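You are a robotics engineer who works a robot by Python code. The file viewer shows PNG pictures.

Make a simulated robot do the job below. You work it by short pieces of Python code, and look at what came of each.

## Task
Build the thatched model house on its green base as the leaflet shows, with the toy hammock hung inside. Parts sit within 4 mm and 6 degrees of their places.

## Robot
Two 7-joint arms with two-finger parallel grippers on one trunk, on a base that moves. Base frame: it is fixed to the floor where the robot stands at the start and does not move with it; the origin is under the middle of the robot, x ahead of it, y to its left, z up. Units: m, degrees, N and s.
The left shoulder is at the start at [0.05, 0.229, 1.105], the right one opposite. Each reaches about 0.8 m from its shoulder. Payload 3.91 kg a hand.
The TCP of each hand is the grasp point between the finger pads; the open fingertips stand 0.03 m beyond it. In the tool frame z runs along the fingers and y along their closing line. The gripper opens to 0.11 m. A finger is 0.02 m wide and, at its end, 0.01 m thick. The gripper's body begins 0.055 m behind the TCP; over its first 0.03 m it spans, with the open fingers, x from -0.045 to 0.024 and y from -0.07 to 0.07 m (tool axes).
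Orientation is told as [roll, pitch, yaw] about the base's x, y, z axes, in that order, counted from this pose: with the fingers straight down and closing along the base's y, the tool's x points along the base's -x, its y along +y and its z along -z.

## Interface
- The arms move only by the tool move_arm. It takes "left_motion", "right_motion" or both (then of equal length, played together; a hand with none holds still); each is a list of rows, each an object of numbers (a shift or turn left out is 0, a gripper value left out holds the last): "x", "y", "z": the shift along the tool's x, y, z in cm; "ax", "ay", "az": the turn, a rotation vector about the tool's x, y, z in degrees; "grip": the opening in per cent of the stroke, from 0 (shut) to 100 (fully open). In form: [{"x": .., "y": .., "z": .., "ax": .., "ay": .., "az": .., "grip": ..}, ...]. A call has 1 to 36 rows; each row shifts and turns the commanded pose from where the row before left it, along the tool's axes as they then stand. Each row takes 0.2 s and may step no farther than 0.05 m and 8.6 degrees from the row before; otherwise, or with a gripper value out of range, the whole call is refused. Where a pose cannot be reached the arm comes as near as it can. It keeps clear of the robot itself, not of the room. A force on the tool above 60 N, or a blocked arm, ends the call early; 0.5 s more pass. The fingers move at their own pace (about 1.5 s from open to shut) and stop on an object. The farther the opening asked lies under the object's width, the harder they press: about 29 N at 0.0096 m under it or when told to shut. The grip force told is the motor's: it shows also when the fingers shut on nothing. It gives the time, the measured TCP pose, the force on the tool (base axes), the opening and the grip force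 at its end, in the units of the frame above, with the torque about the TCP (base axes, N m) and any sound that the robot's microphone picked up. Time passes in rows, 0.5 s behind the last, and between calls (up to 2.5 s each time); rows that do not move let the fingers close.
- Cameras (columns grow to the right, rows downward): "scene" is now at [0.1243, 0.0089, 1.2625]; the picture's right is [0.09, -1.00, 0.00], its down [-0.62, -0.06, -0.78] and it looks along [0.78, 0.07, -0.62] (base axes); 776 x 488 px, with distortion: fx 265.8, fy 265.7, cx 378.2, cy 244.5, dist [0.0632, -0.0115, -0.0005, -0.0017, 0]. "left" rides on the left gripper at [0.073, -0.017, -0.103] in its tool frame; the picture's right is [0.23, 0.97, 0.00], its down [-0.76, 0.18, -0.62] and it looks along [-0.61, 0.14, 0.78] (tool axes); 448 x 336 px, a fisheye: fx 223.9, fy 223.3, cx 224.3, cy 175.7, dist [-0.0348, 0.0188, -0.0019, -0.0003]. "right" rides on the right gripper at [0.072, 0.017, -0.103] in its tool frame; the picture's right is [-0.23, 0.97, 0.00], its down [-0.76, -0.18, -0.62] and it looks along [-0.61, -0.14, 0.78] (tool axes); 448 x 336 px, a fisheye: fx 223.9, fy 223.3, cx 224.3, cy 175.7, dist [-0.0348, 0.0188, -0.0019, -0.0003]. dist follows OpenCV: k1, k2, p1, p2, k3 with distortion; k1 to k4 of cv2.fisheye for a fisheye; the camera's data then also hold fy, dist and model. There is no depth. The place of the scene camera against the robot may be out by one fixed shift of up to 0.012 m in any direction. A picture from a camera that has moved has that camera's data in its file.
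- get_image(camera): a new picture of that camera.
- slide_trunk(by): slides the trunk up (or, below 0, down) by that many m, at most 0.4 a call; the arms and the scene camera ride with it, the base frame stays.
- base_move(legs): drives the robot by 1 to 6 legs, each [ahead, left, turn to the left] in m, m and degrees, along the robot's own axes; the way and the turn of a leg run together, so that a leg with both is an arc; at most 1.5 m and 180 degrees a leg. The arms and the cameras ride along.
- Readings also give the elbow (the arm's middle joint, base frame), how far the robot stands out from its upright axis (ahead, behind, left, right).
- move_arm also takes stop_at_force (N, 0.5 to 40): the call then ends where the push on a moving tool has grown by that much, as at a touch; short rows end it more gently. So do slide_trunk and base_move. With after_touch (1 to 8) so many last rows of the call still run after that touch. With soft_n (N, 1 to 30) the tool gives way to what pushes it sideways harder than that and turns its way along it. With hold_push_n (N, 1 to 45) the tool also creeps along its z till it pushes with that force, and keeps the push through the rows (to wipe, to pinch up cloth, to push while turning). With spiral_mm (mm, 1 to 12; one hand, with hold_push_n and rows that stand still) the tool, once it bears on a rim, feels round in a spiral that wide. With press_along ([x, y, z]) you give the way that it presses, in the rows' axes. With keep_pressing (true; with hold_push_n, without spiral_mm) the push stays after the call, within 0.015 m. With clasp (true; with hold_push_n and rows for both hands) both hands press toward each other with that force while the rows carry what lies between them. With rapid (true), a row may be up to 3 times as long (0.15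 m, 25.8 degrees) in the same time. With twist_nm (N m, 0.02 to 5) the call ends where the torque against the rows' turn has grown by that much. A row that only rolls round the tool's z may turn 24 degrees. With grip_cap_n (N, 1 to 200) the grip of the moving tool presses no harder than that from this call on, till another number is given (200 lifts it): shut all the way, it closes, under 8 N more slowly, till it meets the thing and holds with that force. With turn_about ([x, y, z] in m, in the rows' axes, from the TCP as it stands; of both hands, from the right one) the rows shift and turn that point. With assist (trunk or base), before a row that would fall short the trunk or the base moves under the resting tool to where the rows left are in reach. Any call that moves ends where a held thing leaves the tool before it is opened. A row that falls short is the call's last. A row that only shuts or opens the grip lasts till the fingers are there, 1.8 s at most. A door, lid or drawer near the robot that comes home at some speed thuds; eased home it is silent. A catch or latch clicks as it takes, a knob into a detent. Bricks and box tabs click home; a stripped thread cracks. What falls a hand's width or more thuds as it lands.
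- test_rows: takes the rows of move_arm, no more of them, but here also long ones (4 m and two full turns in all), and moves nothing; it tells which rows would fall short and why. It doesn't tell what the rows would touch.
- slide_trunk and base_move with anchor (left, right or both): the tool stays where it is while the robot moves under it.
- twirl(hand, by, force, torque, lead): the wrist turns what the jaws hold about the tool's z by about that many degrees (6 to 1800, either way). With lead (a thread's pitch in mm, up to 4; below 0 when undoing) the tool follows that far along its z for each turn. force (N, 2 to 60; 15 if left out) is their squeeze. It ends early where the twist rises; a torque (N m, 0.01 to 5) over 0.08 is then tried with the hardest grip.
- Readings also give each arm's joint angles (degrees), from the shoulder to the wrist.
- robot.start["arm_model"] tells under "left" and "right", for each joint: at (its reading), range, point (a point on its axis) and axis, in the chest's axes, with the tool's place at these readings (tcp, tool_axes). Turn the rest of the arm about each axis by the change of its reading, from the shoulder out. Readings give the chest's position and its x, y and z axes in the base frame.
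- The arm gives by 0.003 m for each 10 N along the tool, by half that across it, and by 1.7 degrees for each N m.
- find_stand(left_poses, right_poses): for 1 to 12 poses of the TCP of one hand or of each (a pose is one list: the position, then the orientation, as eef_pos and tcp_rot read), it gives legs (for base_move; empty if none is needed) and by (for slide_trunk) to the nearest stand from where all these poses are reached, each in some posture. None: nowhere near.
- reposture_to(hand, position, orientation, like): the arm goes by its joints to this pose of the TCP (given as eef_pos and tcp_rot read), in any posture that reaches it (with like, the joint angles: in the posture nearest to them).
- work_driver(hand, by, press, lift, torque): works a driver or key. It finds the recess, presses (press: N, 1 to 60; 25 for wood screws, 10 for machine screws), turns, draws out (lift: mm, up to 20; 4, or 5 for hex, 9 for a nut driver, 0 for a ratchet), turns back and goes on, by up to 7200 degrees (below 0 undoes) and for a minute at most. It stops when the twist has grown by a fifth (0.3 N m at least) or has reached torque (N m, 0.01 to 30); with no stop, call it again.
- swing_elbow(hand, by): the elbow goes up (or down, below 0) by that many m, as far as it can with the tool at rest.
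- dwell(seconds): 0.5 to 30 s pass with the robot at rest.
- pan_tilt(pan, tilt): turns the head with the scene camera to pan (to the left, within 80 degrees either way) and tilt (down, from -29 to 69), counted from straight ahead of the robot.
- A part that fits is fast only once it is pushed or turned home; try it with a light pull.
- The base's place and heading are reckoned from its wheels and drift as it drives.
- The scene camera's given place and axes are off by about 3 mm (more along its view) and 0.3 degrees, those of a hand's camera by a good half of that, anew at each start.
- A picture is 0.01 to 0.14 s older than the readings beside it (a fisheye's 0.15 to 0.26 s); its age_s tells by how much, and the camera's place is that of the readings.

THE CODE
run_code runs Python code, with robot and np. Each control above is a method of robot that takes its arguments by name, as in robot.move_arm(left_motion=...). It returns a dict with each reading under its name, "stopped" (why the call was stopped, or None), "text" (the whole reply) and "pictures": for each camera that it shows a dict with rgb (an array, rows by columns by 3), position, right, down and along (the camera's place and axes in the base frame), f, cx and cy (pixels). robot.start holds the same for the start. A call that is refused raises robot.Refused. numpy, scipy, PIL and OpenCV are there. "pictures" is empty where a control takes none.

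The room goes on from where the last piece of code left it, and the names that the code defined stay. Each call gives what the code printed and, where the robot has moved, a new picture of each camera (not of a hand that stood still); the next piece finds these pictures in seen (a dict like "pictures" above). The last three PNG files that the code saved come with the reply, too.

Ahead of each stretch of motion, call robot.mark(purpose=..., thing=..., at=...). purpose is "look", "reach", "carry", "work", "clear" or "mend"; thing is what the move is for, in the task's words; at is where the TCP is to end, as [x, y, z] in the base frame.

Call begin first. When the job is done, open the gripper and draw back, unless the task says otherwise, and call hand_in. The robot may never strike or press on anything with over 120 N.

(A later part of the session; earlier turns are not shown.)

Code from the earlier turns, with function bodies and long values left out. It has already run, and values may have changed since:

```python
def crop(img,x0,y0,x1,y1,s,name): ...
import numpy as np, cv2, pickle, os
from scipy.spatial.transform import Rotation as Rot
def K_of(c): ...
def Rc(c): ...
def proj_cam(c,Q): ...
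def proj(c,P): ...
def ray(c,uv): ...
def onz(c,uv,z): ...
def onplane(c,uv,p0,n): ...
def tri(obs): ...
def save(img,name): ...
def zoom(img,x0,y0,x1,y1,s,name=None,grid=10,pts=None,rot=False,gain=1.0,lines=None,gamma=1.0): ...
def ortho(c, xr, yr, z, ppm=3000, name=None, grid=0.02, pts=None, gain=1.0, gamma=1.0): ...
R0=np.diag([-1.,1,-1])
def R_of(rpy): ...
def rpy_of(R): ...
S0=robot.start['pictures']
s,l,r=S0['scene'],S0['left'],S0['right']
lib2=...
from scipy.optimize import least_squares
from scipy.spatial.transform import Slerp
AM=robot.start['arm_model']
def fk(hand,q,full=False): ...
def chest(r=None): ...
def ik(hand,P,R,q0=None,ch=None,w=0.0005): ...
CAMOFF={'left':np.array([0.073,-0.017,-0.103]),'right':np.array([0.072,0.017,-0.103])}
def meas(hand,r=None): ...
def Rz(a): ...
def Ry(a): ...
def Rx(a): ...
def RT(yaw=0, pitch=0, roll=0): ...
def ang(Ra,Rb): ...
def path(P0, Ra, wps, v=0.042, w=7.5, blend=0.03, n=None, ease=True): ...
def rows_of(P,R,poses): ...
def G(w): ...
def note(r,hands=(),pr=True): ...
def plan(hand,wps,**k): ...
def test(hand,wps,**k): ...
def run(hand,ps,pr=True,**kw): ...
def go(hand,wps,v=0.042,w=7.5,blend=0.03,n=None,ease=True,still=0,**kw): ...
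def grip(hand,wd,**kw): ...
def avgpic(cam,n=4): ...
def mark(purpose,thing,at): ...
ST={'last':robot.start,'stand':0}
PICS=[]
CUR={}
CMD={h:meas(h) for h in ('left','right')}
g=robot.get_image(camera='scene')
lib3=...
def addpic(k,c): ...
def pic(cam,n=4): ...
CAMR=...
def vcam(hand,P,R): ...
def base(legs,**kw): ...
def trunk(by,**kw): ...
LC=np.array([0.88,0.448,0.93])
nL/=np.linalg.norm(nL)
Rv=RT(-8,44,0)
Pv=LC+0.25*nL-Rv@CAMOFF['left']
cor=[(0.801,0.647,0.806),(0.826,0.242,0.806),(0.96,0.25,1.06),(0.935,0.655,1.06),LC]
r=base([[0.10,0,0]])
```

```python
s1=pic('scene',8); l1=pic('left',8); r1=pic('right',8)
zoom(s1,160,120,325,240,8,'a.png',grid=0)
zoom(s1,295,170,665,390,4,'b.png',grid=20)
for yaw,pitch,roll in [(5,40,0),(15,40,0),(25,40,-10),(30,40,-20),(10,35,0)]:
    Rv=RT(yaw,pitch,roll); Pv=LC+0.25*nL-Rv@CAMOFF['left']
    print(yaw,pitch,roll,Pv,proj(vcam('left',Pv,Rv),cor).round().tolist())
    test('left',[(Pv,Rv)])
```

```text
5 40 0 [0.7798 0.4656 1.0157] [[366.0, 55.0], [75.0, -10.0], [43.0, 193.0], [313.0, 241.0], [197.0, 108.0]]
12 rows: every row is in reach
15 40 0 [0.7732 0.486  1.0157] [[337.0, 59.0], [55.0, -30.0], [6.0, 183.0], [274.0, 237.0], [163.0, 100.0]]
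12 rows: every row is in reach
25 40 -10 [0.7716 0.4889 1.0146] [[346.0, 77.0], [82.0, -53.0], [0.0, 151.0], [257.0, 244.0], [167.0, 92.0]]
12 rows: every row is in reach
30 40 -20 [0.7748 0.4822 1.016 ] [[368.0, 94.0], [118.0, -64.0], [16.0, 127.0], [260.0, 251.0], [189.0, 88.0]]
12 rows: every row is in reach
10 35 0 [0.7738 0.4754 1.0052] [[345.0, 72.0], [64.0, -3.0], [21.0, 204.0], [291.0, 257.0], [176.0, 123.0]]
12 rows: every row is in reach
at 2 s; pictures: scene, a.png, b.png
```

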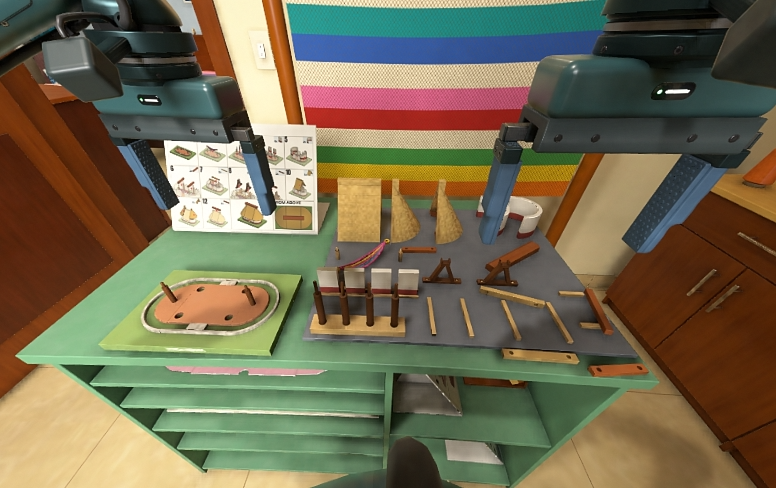

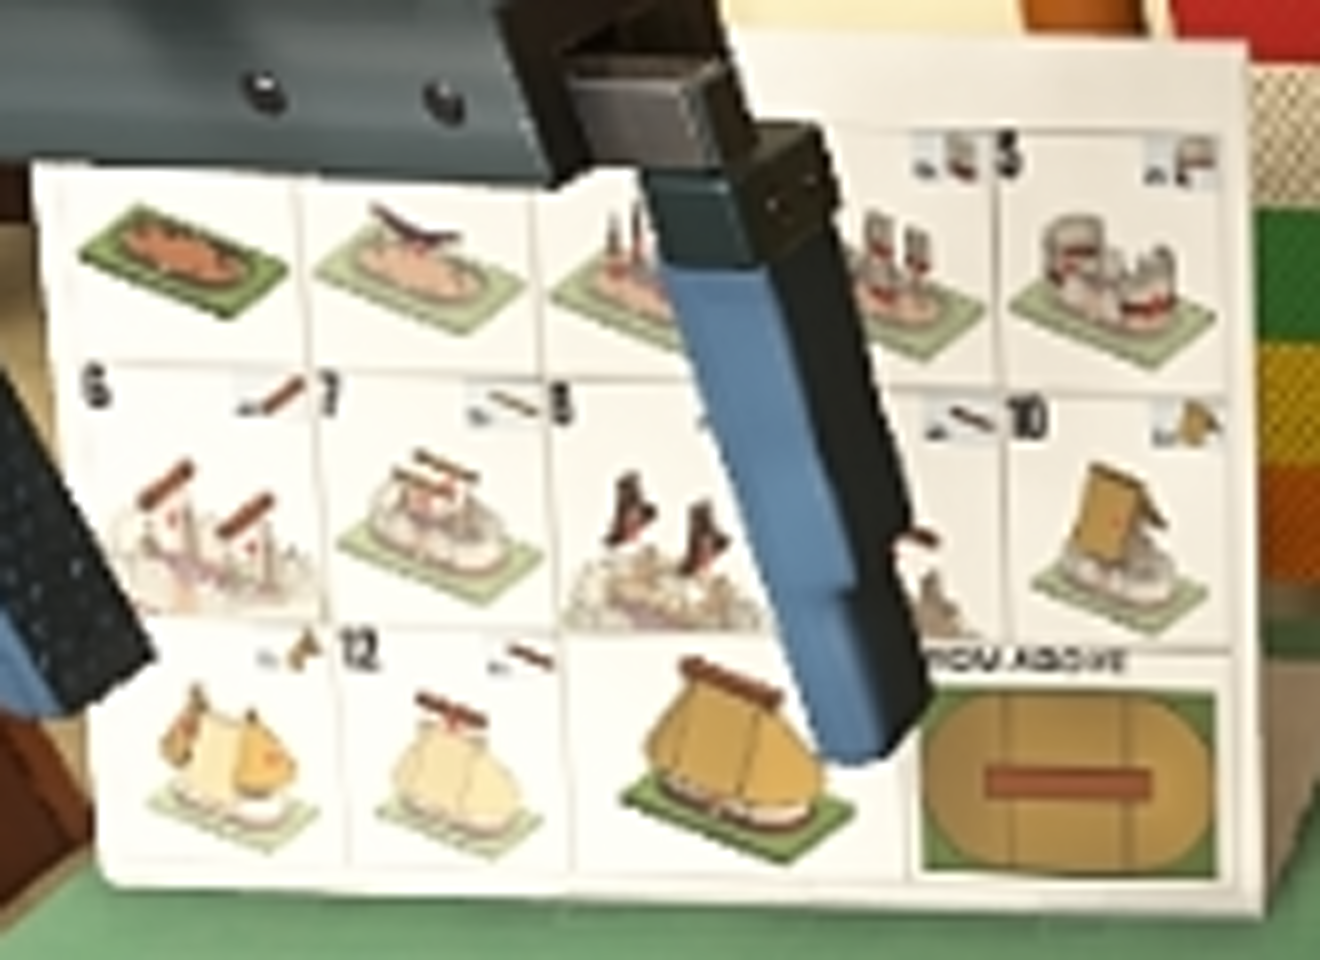

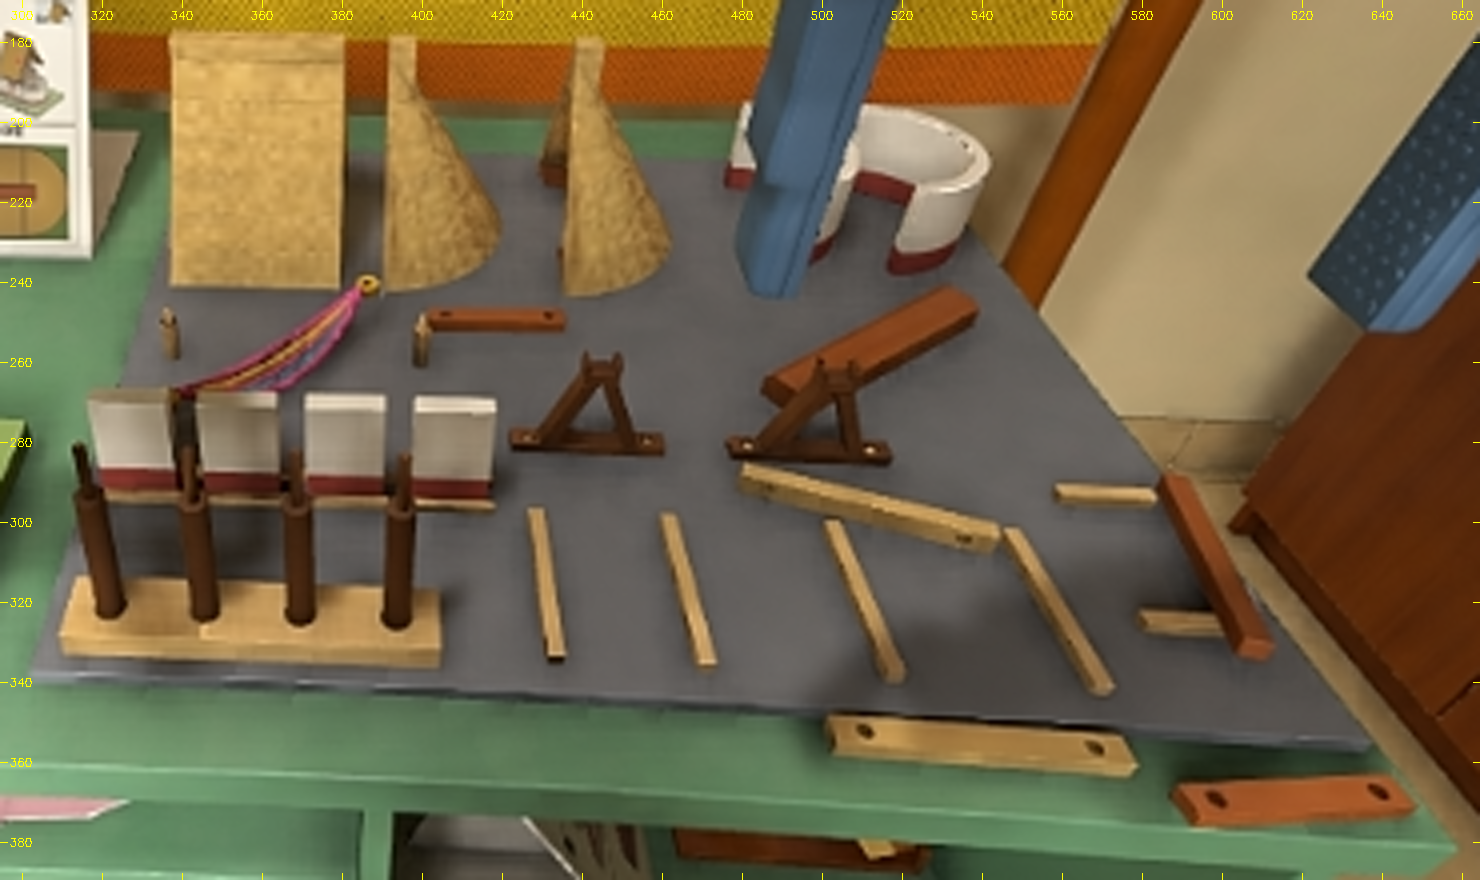

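```python
up=np.array([0.47,0.03,0.88])
Rv=RT(3,43,0); Pv=LC+0.01*up+0.225*nL-Rv@CAMOFF['left']
print(Pv,proj(vcam('left',Pv,Rv),cor).round().tolist(), 'tip clearance',(Pv+0.03*Rv[:,2]-LC)@nL)
t=test('left',[(Pv,Rv)])
if 'every row' in t['text']:
    mark('look','leaflet',Pv)
    go('left',[(Pv,Rv)])
    l2=pic('left',8)
    zoom(l2,0,0,448,250,3,'a.png',grid=0,rot=True)
```

```text
[0.809  0.4627 1.0192] [[388.0, 37.0], [74.0, -30.0], [43.0, 186.0], [332.0, 236.0], [208.0, 88.0]] tip clearance 0.07561146614972845
12 rows: left hand would fall short: row 12 (row 12: joint 7 at its end (1 is at the shoulder); short by 0.014 m and 1.0 degrees; another posture of the arm reaches the last pose; with assist the robot looks for a place from which the rows are in reach)
at 2 s; pictures: scene
```

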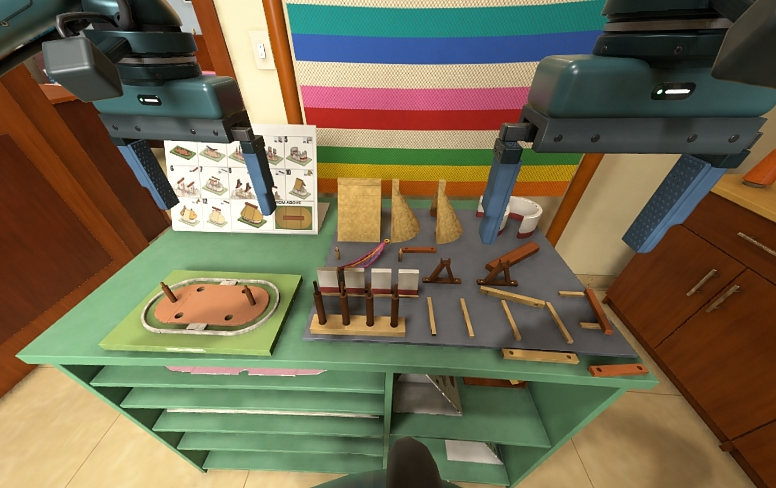

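```python
Rv=RT(10,41,-4); Pv=LC+0.012*up+0.228*nL-Rv@CAMOFF['left']
print(Pv,proj(vcam('left',Pv,Rv),cor).round().tolist(), 'tip clearance',(Pv+0.03*Rv[:,2]-LC)@nL)
t=test('left',[(Pv,Rv)])
if 'every row' in t['text']:
    mark('look','leaflet',Pv)
    go('left',[(Pv,Rv)])
    l2=pic('left',8)
    zoom(l2,0,0,448,250,3,'a.png',grid=0,rot=True)
```

```text
[0.8044 0.4703 1.0173] [[380.0, 53.0], [79.0, -38.0], [28.0, 177.0], [312.0, 245.0], [199.0, 91.0]] tip clearance 0.07880479623555542
12 rows: every row is in reach
t=4.4 left pos [0.8047 0.4705 1.0182] rot [-3.7, -40.8, 9.7] d(mm) [0.3 0.2 0.9] da 0.3 F [0.5, 0.4, 0.5] T [-0.05, -0.02, 0.01] open 0.1101 gf 0.1 q [97.0, 44.4, -93.0, 42.7, -89.8, 54.1, -173.0] pic 4
  | left joints allow a turn about the tool's z of: [0.0, -340.0]
at 4 s; pictures: scene, left, a.png
```

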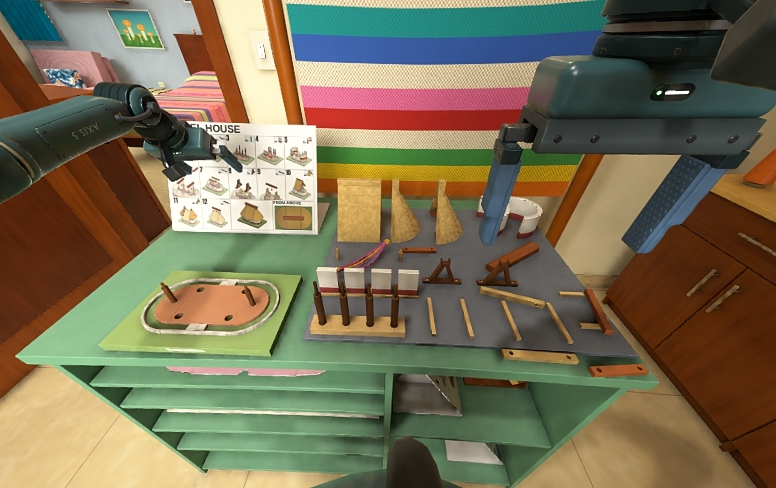

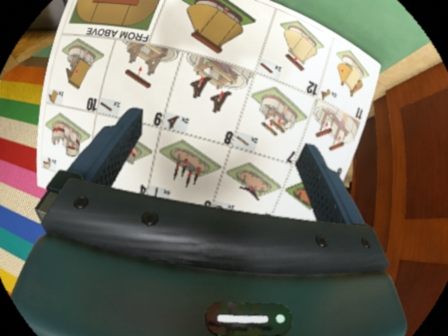

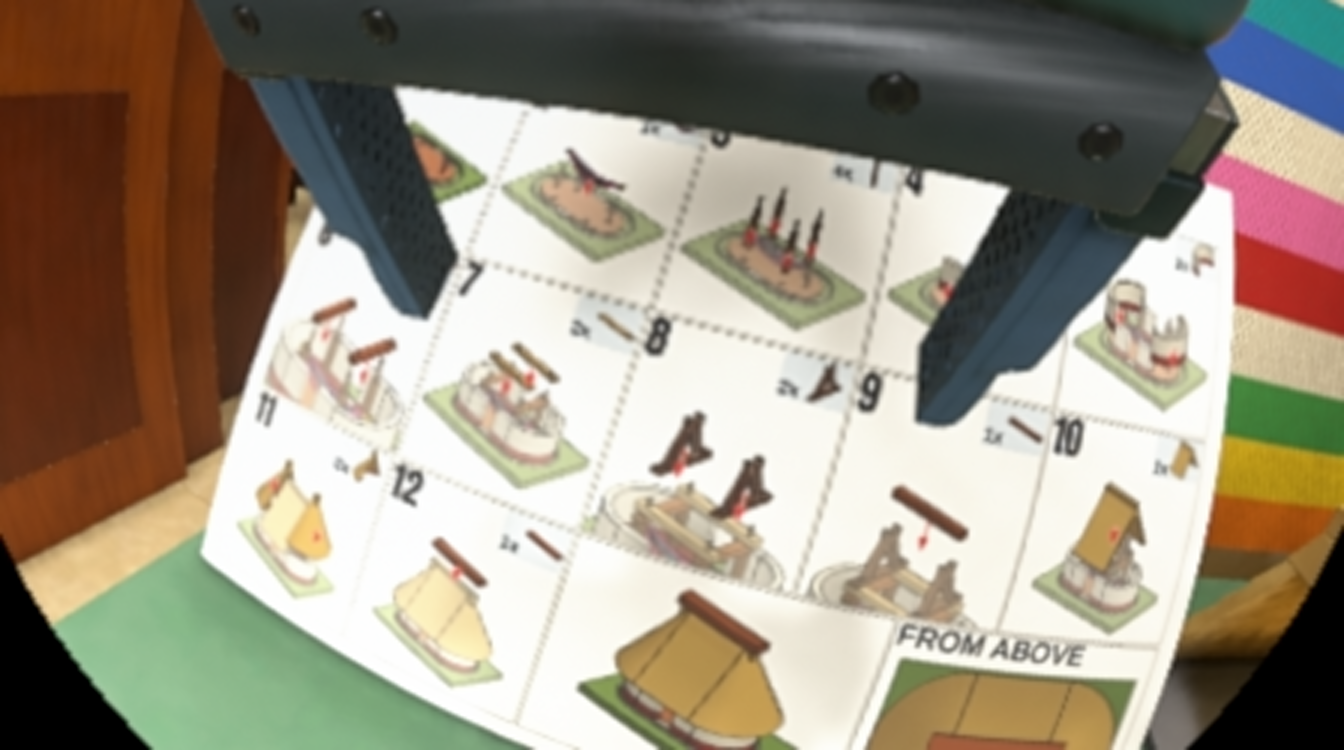

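```python
def planeview(c,p0,ex,ey,xr,yr,ppm,name=None,sharp=0,grid=None,gain=1,gamma=1):
    xs=np.arange(xr[0],xr[1],1/ppm); ys=np.arange(yr[1],yr[0],-1/ppm)
    X,Y=np.meshgrid(xs,ys); P=np.array(p0)+X.reshape(-1,1)*np.array(ex)+Y.reshape(-1,1)*np.array(ey)
    uv=proj(c,P).astype(np.float32); im=c['rgb'].astype(np.float32)
    if sharp: im=im+sharp*(im-cv2.GaussianBlur(im,(0,0),1.0))
    o=cv2.remap(im,uv[:,0].reshape(X.shape),uv[:,1].reshape(X.shape),cv2.INTER_LANCZOS4)
    o=np.ascontiguousarray((255*(np.clip(o*gain,0,255)/255)**gamma).astype(np.uint8)); H,W=o.shape[:2]
    if grid:
        for x in np.arange(np.ceil(xr[0]/grid)*grid,xr[1],grid):
            q=int(round((x-xr[0])*ppm)); cv2.line(o,(q,0),(q,8),(255,255,0),1); cv2.line(o,(q,H-8),(q,H),(255,255,0),1); cv2.putText(o,'%.0f'%(x*1000),(q-12,20),0,0.38,(255,255,0),1)
        for y in np.arange(np.ceil(yr[0]/grid)*grid,yr[1],grid):
            q=int(round((yr[1]-y)*ppm)); cv2.line(o,(0,q),(8,q),(255,255,0),1); cv2.line(o,(W-8,q),(W,q),(255,255,0),1); cv2.putText(o,'%.0f'%(y*1000),(10,q+4),0,0.38,(255,255,0),1)
    if name: save(o,name)
    return o
exL=np.cross(up,nL); exL/=np.linalg.norm(exL); upL=np.cross(nL,exL)
planeview(l2,LC,exL,upL,(-0.21,0.05),(-0.05,0.13),5500,'a.png',2.0)
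planeview(l2,LC,exL,upL,(-0.04,0.22),(-0.05,0.13),5500,'b.png',2.0)
planeview(l2,LC,exL,upL,(-0.21,0.21),(-0.15,-0.02),3600,'c.png',2.0);
```

```text
at 4 s; pictures: a.png, b.png, c.png
```

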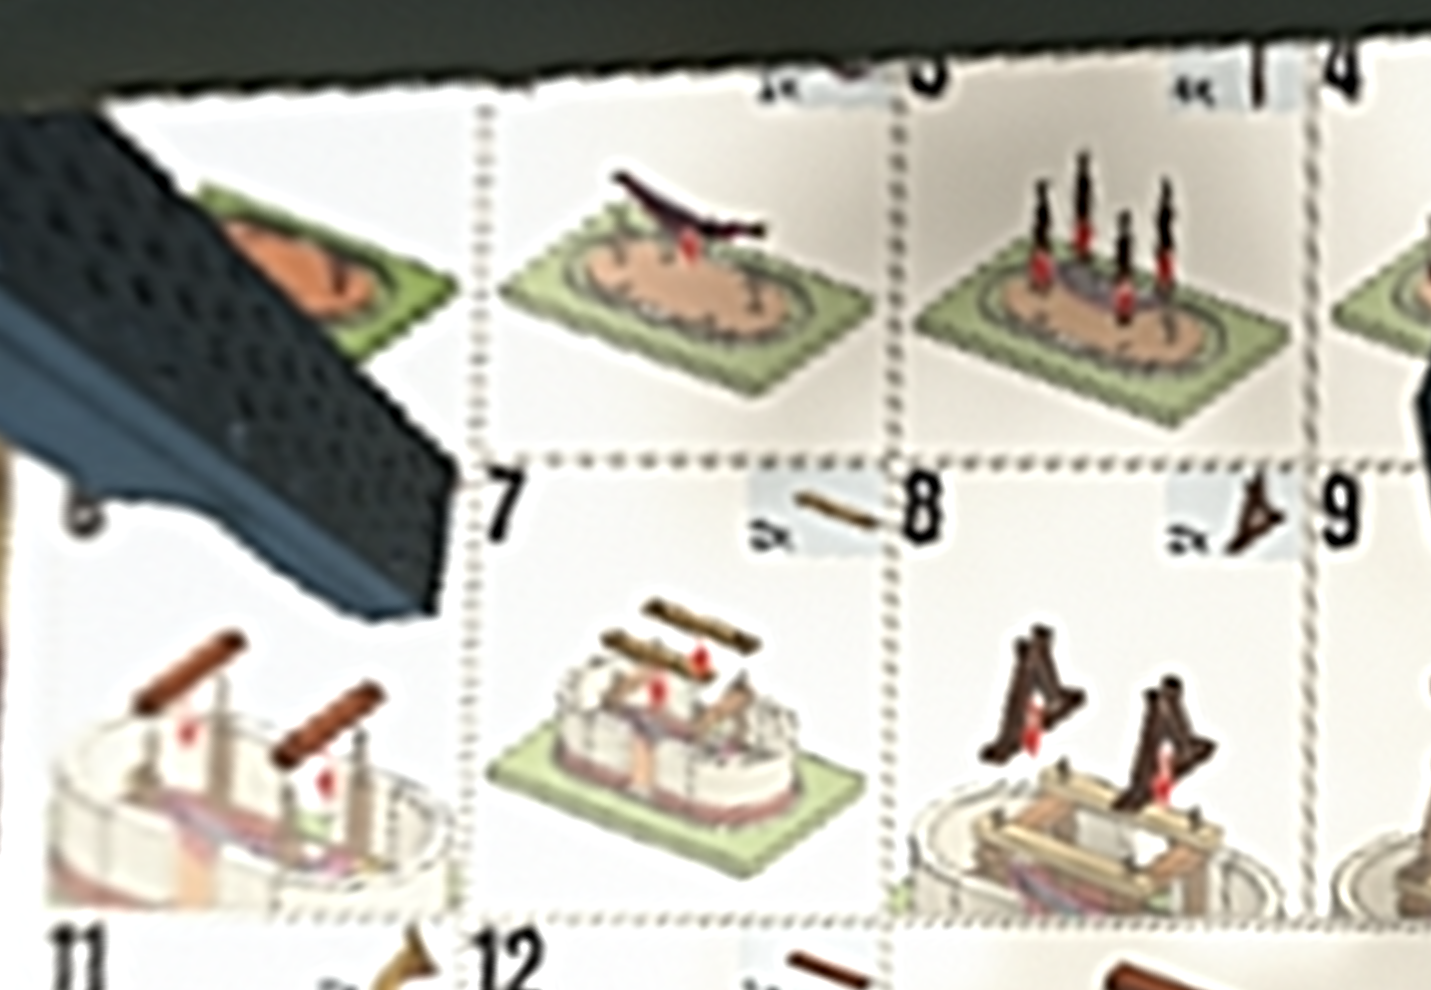

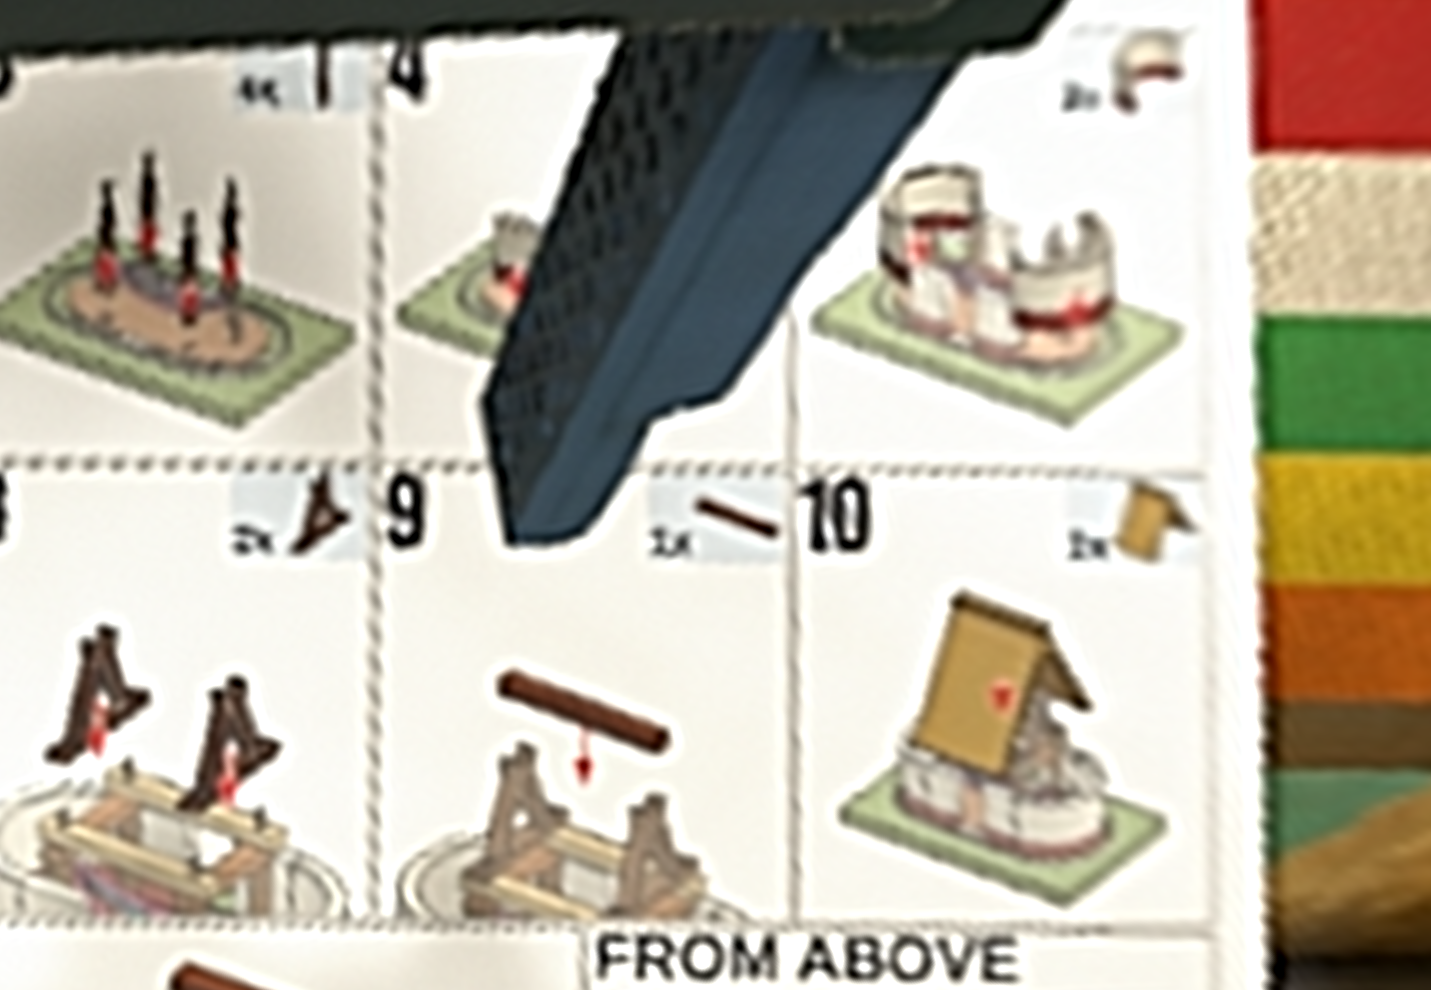

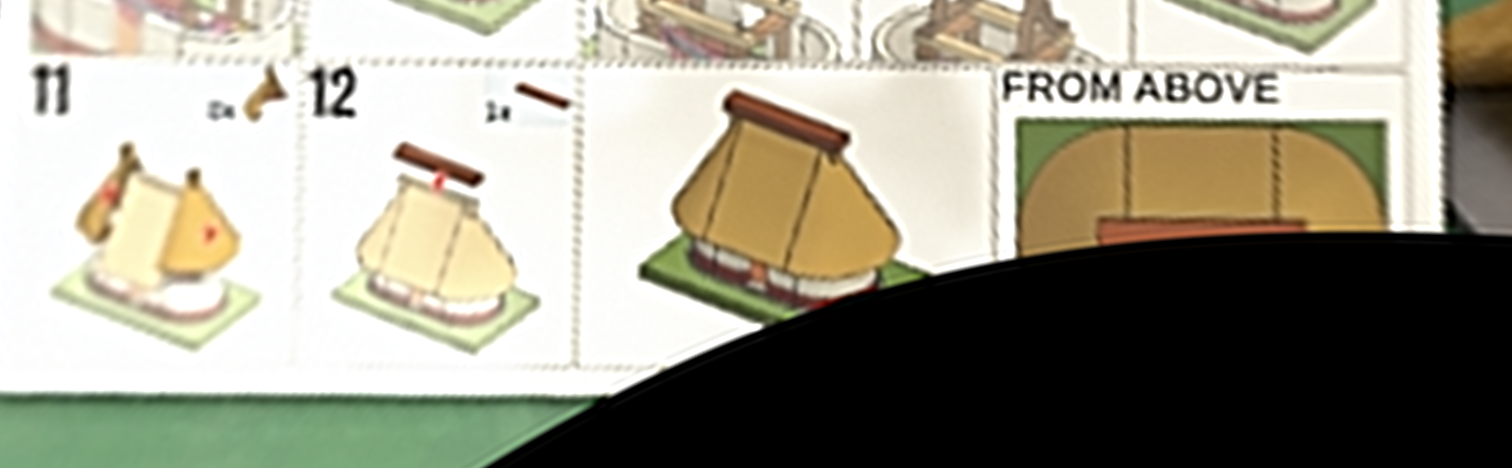

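```python
s2=pic('scene',8)
zoom(l1,70,55,210,205,8,'a.png',rot=True)
zoom(s2,310,225,440,305,10,'b.png')
zoom(r1,100,80,380,220,5,'c.png',rot=True);
```

```text
at 4 s; pictures: a.png, b.png, c.png
```

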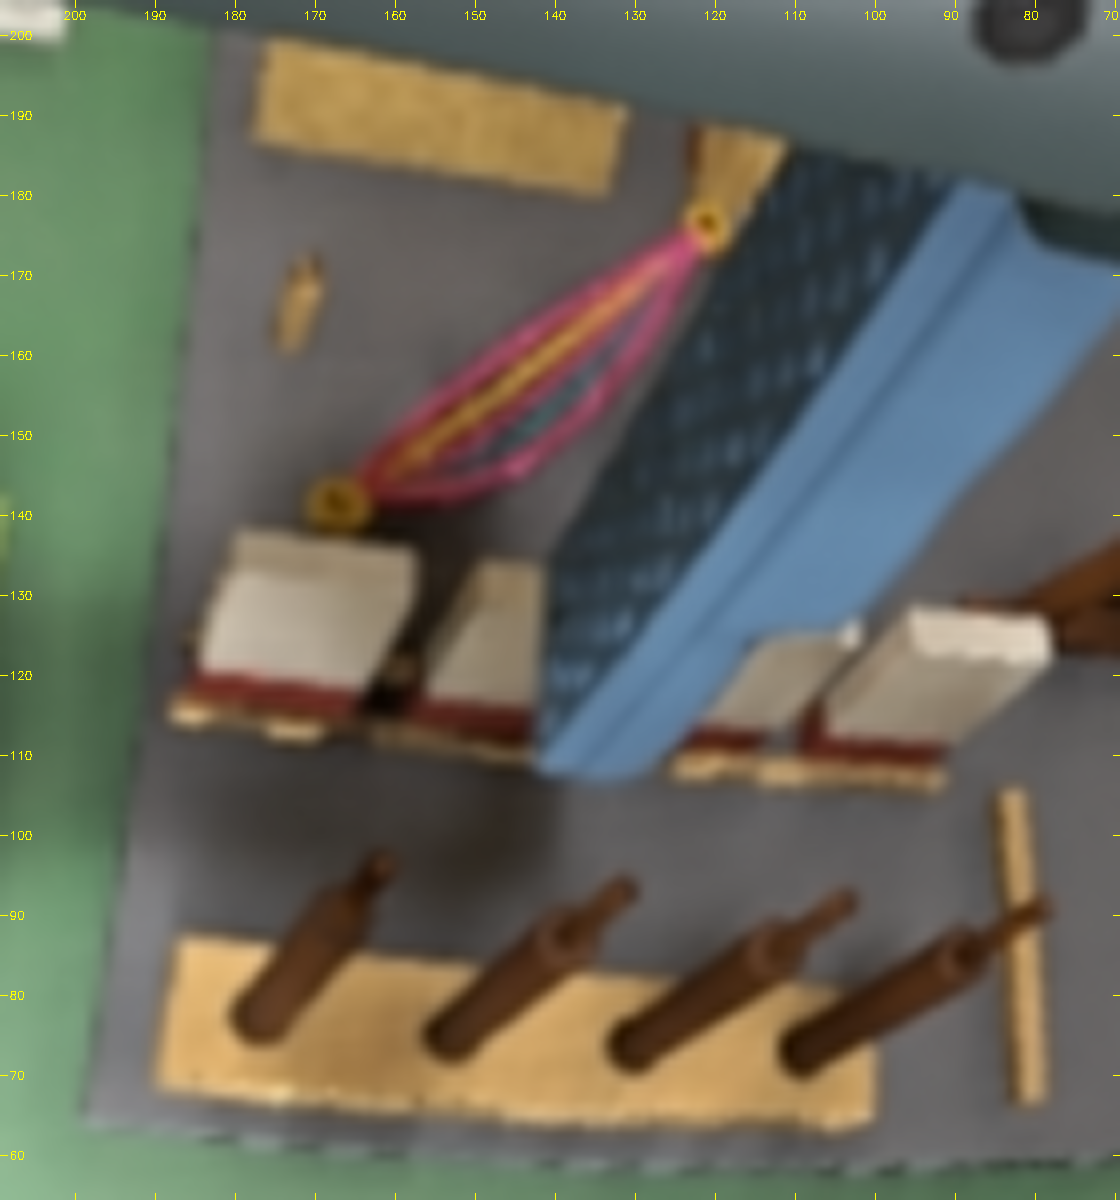

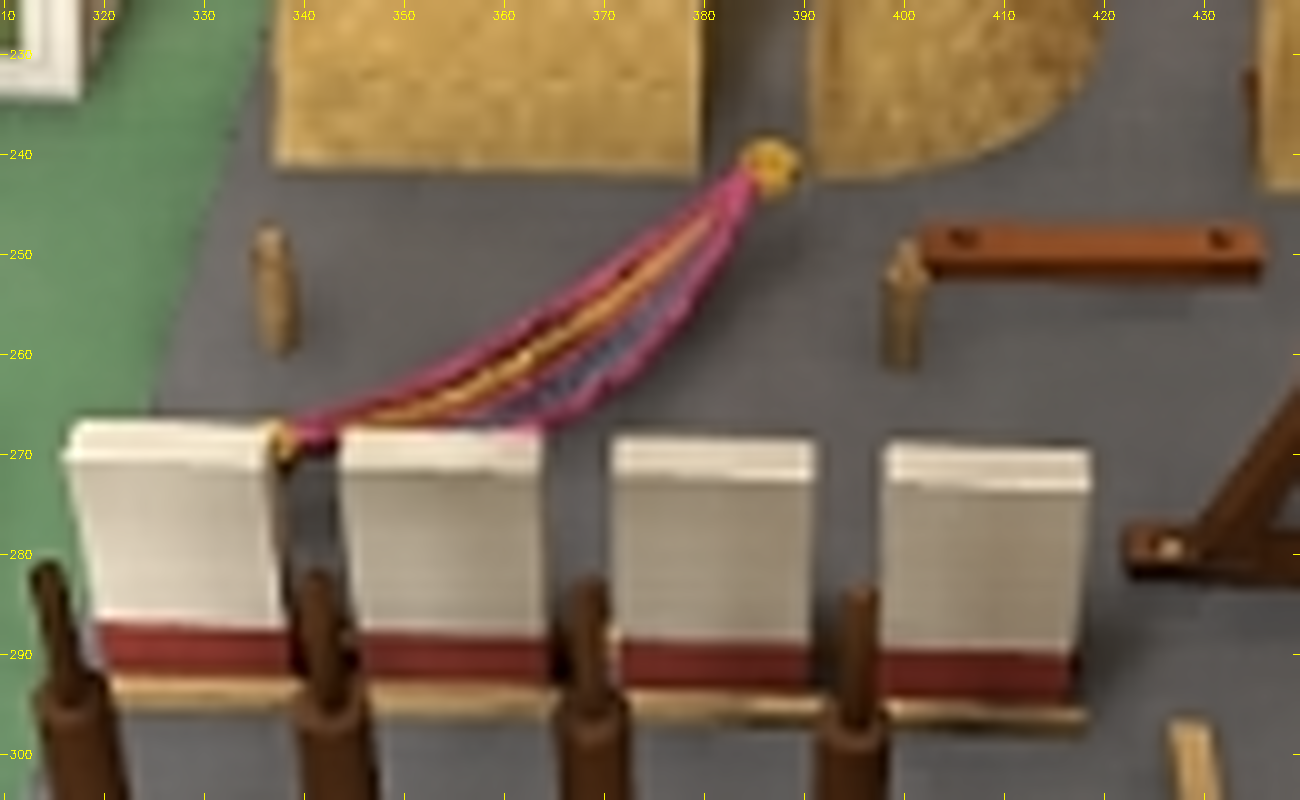

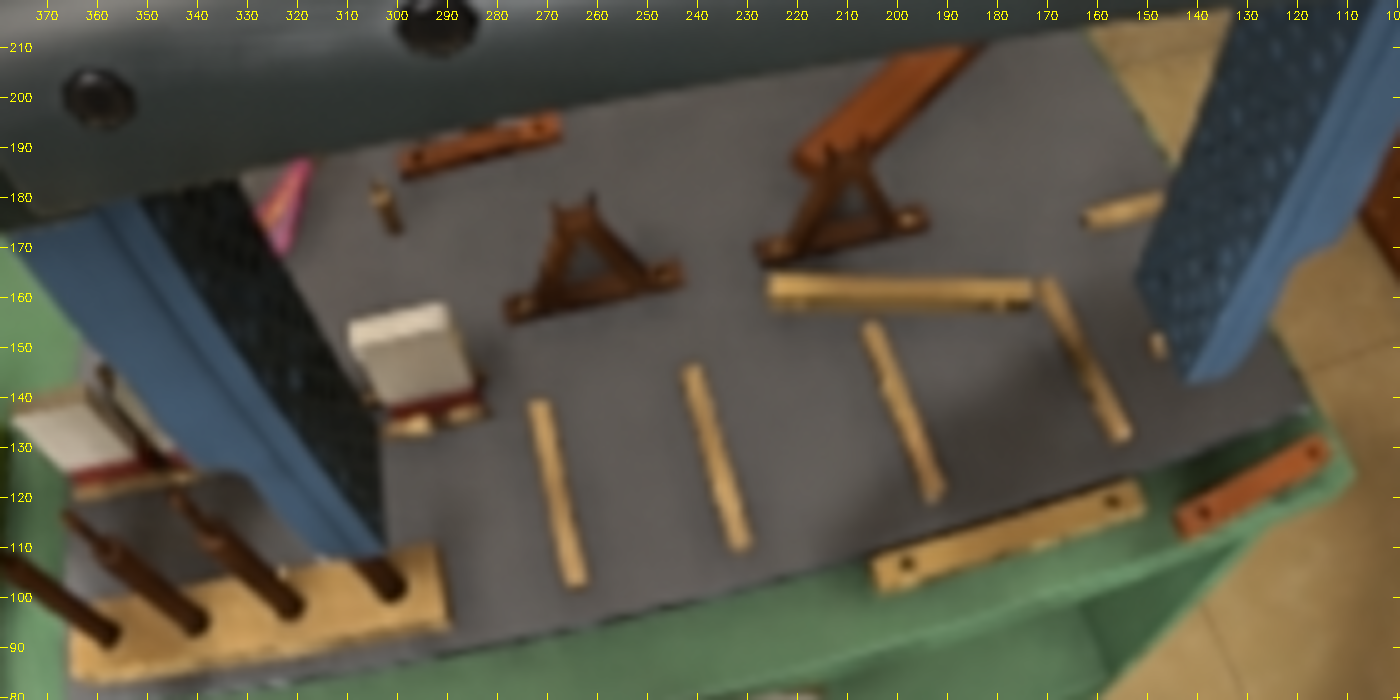

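```python
def T(name,*obs):
    P,e=tri(list(obs)); print(name,P,e); return P
e1=T('eye far',(s2,(386.5,241.2)),(l1,(121,176.5)))
e2=T('eye near',(s2,(337.3,268.7)),(l1,(167.2,141.5)))
print(np.linalg.norm(e1-e2), np.degrees(np.arctan2(*(e1-e2)[1::-1])))
T('peg top',(s2,(336.5,247.8)),(l1,(170.4,172)))
T('peg foot',(s2,(337.5,259)),(l1,(173.3,161.5)))
for a,b in [((314.3,281.5),(161.5,96.5)),((341.3,282.3),(131.3,93.5)),((368.6,283.2),(103.7,91.7)),((395.7,284),(79.7,90.7))]: T('pin top',(s2,a),(l1,b))
T('wall4 top c',(s2,(408.4,271.3)),(l1,(86.8,125)),(r1,(299.6,155)))
T('wall1 top c',(s2,(326.8,269)),(l1,(168.8,134.5)))
zoom(l1,205,45,370,160,8,'a.png',rot=True)
zoom(s2,95,260,310,362,6,'b.png');
```

```text
eye far [0.7699 0.0391 0.8421] [[0.3, -0.6], [0.4, -0.6]]
eye near [0.6547 0.1451 0.8404] [[-0.3, 0.4], [-0.4, 0.4]]
0.15659223136946293 -42.61189701493448
peg top [0.7259 0.1609 0.8453] [[0.3, -0.4], [0.3, -0.4]]
peg foot [0.7213 0.1607 0.8119] [[0.2, -0.3], [0.2, -0.3]]
pin top [0.5222 0.145  0.9376] [[-0.2, 0.2], [-0.2, 0.2]]
pin top [0.5237 0.0998 0.9384] [[-0.2, 0.2], [-0.3, 0.3]]
pin top [0.5254 0.0543 0.9388] [[-0.2, 0.3], [-0.3, 0.3]]
pin top [0.5271 0.0097 0.9393] [[-0.3, 0.4], [-0.3, 0.4]]
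wall4 top c [ 0.6199 -0.0169  0.8805] [[0.9, 0.5], [0.3, -0.4], [0.8, 0.7]]
wall1 top c [0.6141 0.1537 0.8788] [[0.1, -0.1], [0.1, -0.1]]
at 4 s; pictures: a.png, b.png
```

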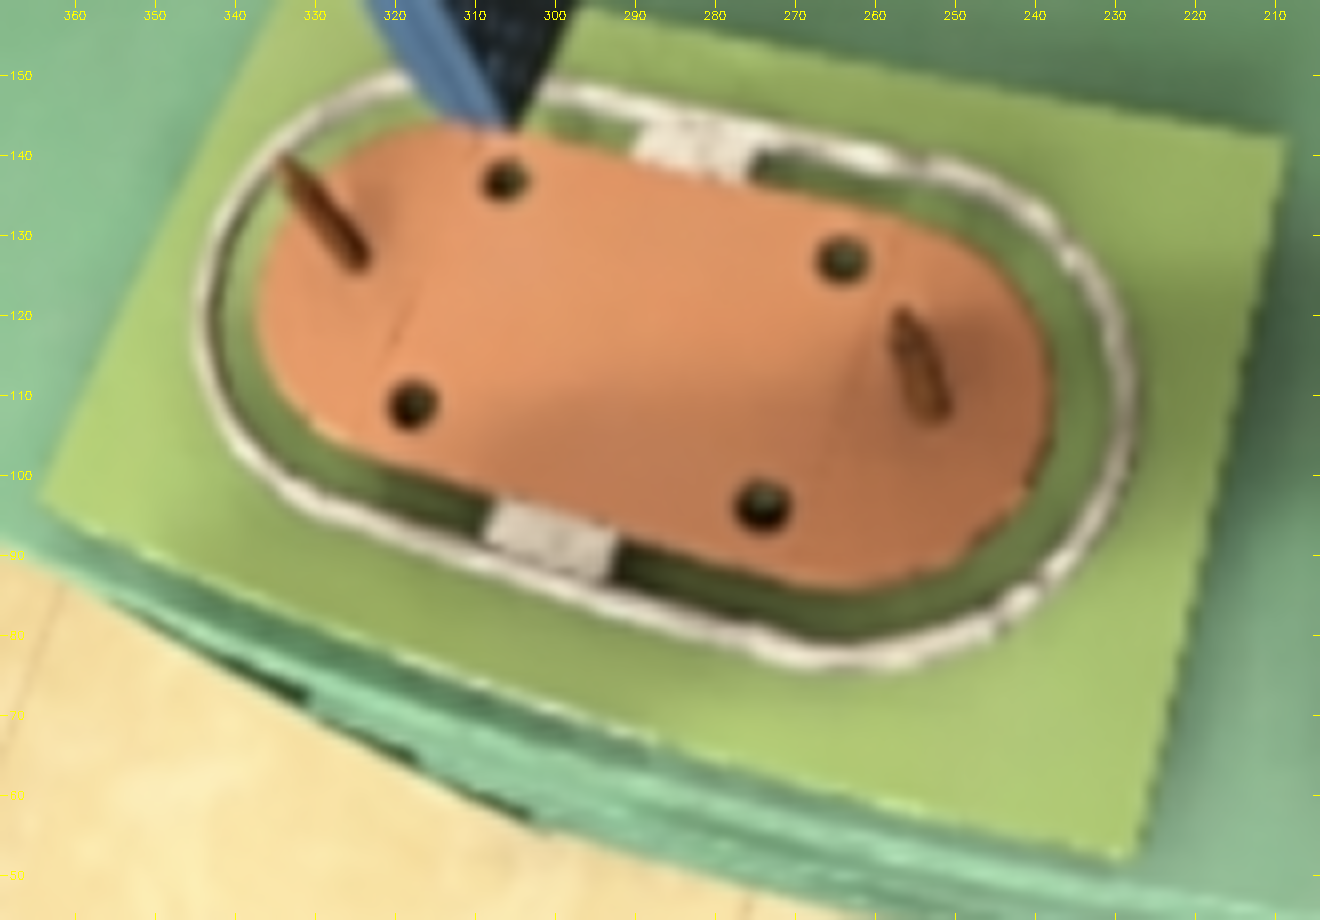

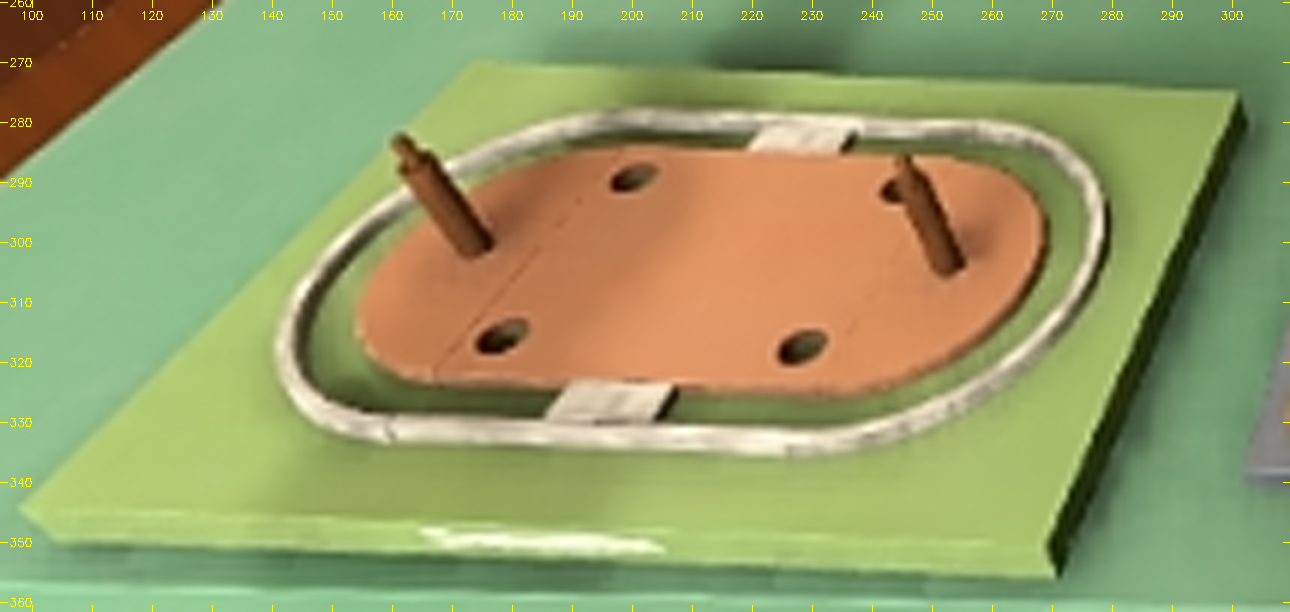

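```python
for c in PICS:
    if c['cam']!='scene':
        P,R=c['meas']; Pc,Rcm=c['cmd']
        print(c['id'],c['cam'],c['position'],'vs meas',R.T@(c['position']-P),'vs cmd',Rcm.T@(c['position']-Pc),np.degrees(Rot.from_matrix(R.T@Rc(c)@CAMR[c['cam']].T).as_rotvec()).round(2),c['along'])
    else: print(c['id'],'scene',c['position'],c['along'],c['right'])
HO=[T('hole',(s2,a),(l1,b)) for a,b in [((228.5,317.5),(274.1,96.2)),((178.3,315.7),(317.8,108.8)),((200,289.2),(306.3,137)),((245.3,291.2),(264.1,127))]]
pR=T('peg right top',(s2,(245.4,286)),(l1,(256.5,120)))
pL=T('peg left top',(s2,(161.5,282.8)),(l1,(334,139.5)))
T('peg right foot',(s2,(252.8,303.7)),(l1,(253.2,108.8)))
T('peg left foot',(s2,(174,300.3)),(l1,(324.8,127.5)))
print(np.linalg.norm(pR-pL),np.mean(HO,0))
```

```text
0 scene [0.1243 0.0089 1.2625] [ 0.7796  0.0736 -0.6219] [ 0.0939 -0.9956  0.    ]
1 right [ 0.2539 -0.1139  1.2461] vs meas [ 0.0731  0.0163 -0.1033] vs cmd [ 0.0731  0.0163 -0.1033] [-0.04 -0.01  0.  ] [ 0.6064 -0.1389 -0.783 ]
2 left [0.3133 0.2072 1.2285] vs meas [ 0.0721 -0.0168 -0.1053] vs cmd [ 0.0721 -0.0168 -0.1053] [-0.02  0.    0.  ] [ 0.6081  0.1428 -0.7809]
3 scene [0.223  0.0092 1.2625] [ 0.7798  0.0748 -0.6216] [ 0.0955 -0.9954  0.    ]
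4 left [0.4118 0.2083 1.2281] vs meas [ 0.0725 -0.0169 -0.1039] vs cmd [ 0.0725 -0.0169 -0.1039] [0.02 0.08 0.02] [ 0.6082  0.1432 -0.7807]
5 right [ 0.3531 -0.1139  1.245 ] vs meas [ 0.0735  0.017  -0.1011] vs cmd [ 0.0735  0.017  -0.1011] [ 0.06 -0.04  0.06] [ 0.607  -0.1398 -0.7824]
6 left [0.6836 0.4392 1.0494] vs meas [ 0.074  -0.0172 -0.1042] vs cmd [ 0.0728 -0.017  -0.1049] [0.09 0.1  0.08] [ 0.9461  0.2527 -0.2028]
7 scene [0.2235 0.0091 1.2631] [ 0.7797  0.0748 -0.6217] [ 0.0955 -0.9954 -0.0001]
hole [0.5169 0.3281 0.8265] [[-0.8, 0.4], [-0.6, 0.3]]
hole [0.514  0.4242 0.8265] [[-1.0, 0.3], [-0.7, 0.2]]
hole [0.5835 0.4281 0.8239] [[-0.8, 0.3], [-0.6, 0.3]]
hole [0.5864 0.3312 0.8231] [[-0.5, 0.3], [-0.4, 0.3]]
peg right top [0.5534 0.2973 0.8782] [[-0.6, 0.3], [-0.6, 0.4]]
peg left top [0.5487 0.4575 0.8781] [[-1.3, 0.3], [-0.9, 0.3]]
peg right foot [0.5525 0.2973 0.827 ] [[-0.5, 0.3], [-0.4, 0.3]]
peg left foot [0.5484 0.4578 0.827 ] [[-1.2, 0.3], [-0.8, 0.3]]
0.1603132617421073 [0.5502 0.3779 0.825 ]
at 4 s; pictures: none, as the robot has not moved
```

```python
Rh=RT(137.4); Ph=np.array([0.7125,0.092,0.925])
wps=[((0.70,0.30,1.02),RT(70,15),G(0.066)),(Ph,Rh,G(0.066))]
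t=test('left',wps+[(Ph-[0,0,0.085],Rh)],blend=0.08)
if 'every row' in t['text']:
    mark('reach','toy hammock',Ph-[0,0,0.083])
    go('left',wps,blend=0.08)
    l3=pic('left',8)
    zoom(l3,100,0,348,230,5,'a.png',rot=False)
```

```text
22 rows: every row is in reach
t=8.8 left pos [0.712  0.0916 0.9238] rot [0.2, -0.2, 137.4] d(mm) [-0.5 -0.4 -1.2] da 0.3 F [-0.2, 0.3, 0.3] T [0.0, 0.0, -0.03] open 0.0659 gf 0.0 q [92.3, 7.9, -94.0, 44.2, -85.6, 89.3, -6.4] pic 6
  | left joints allow a turn about the tool's z of: [160.0, -180.0]
at 9 s; pictures: scene, left, a.png
```

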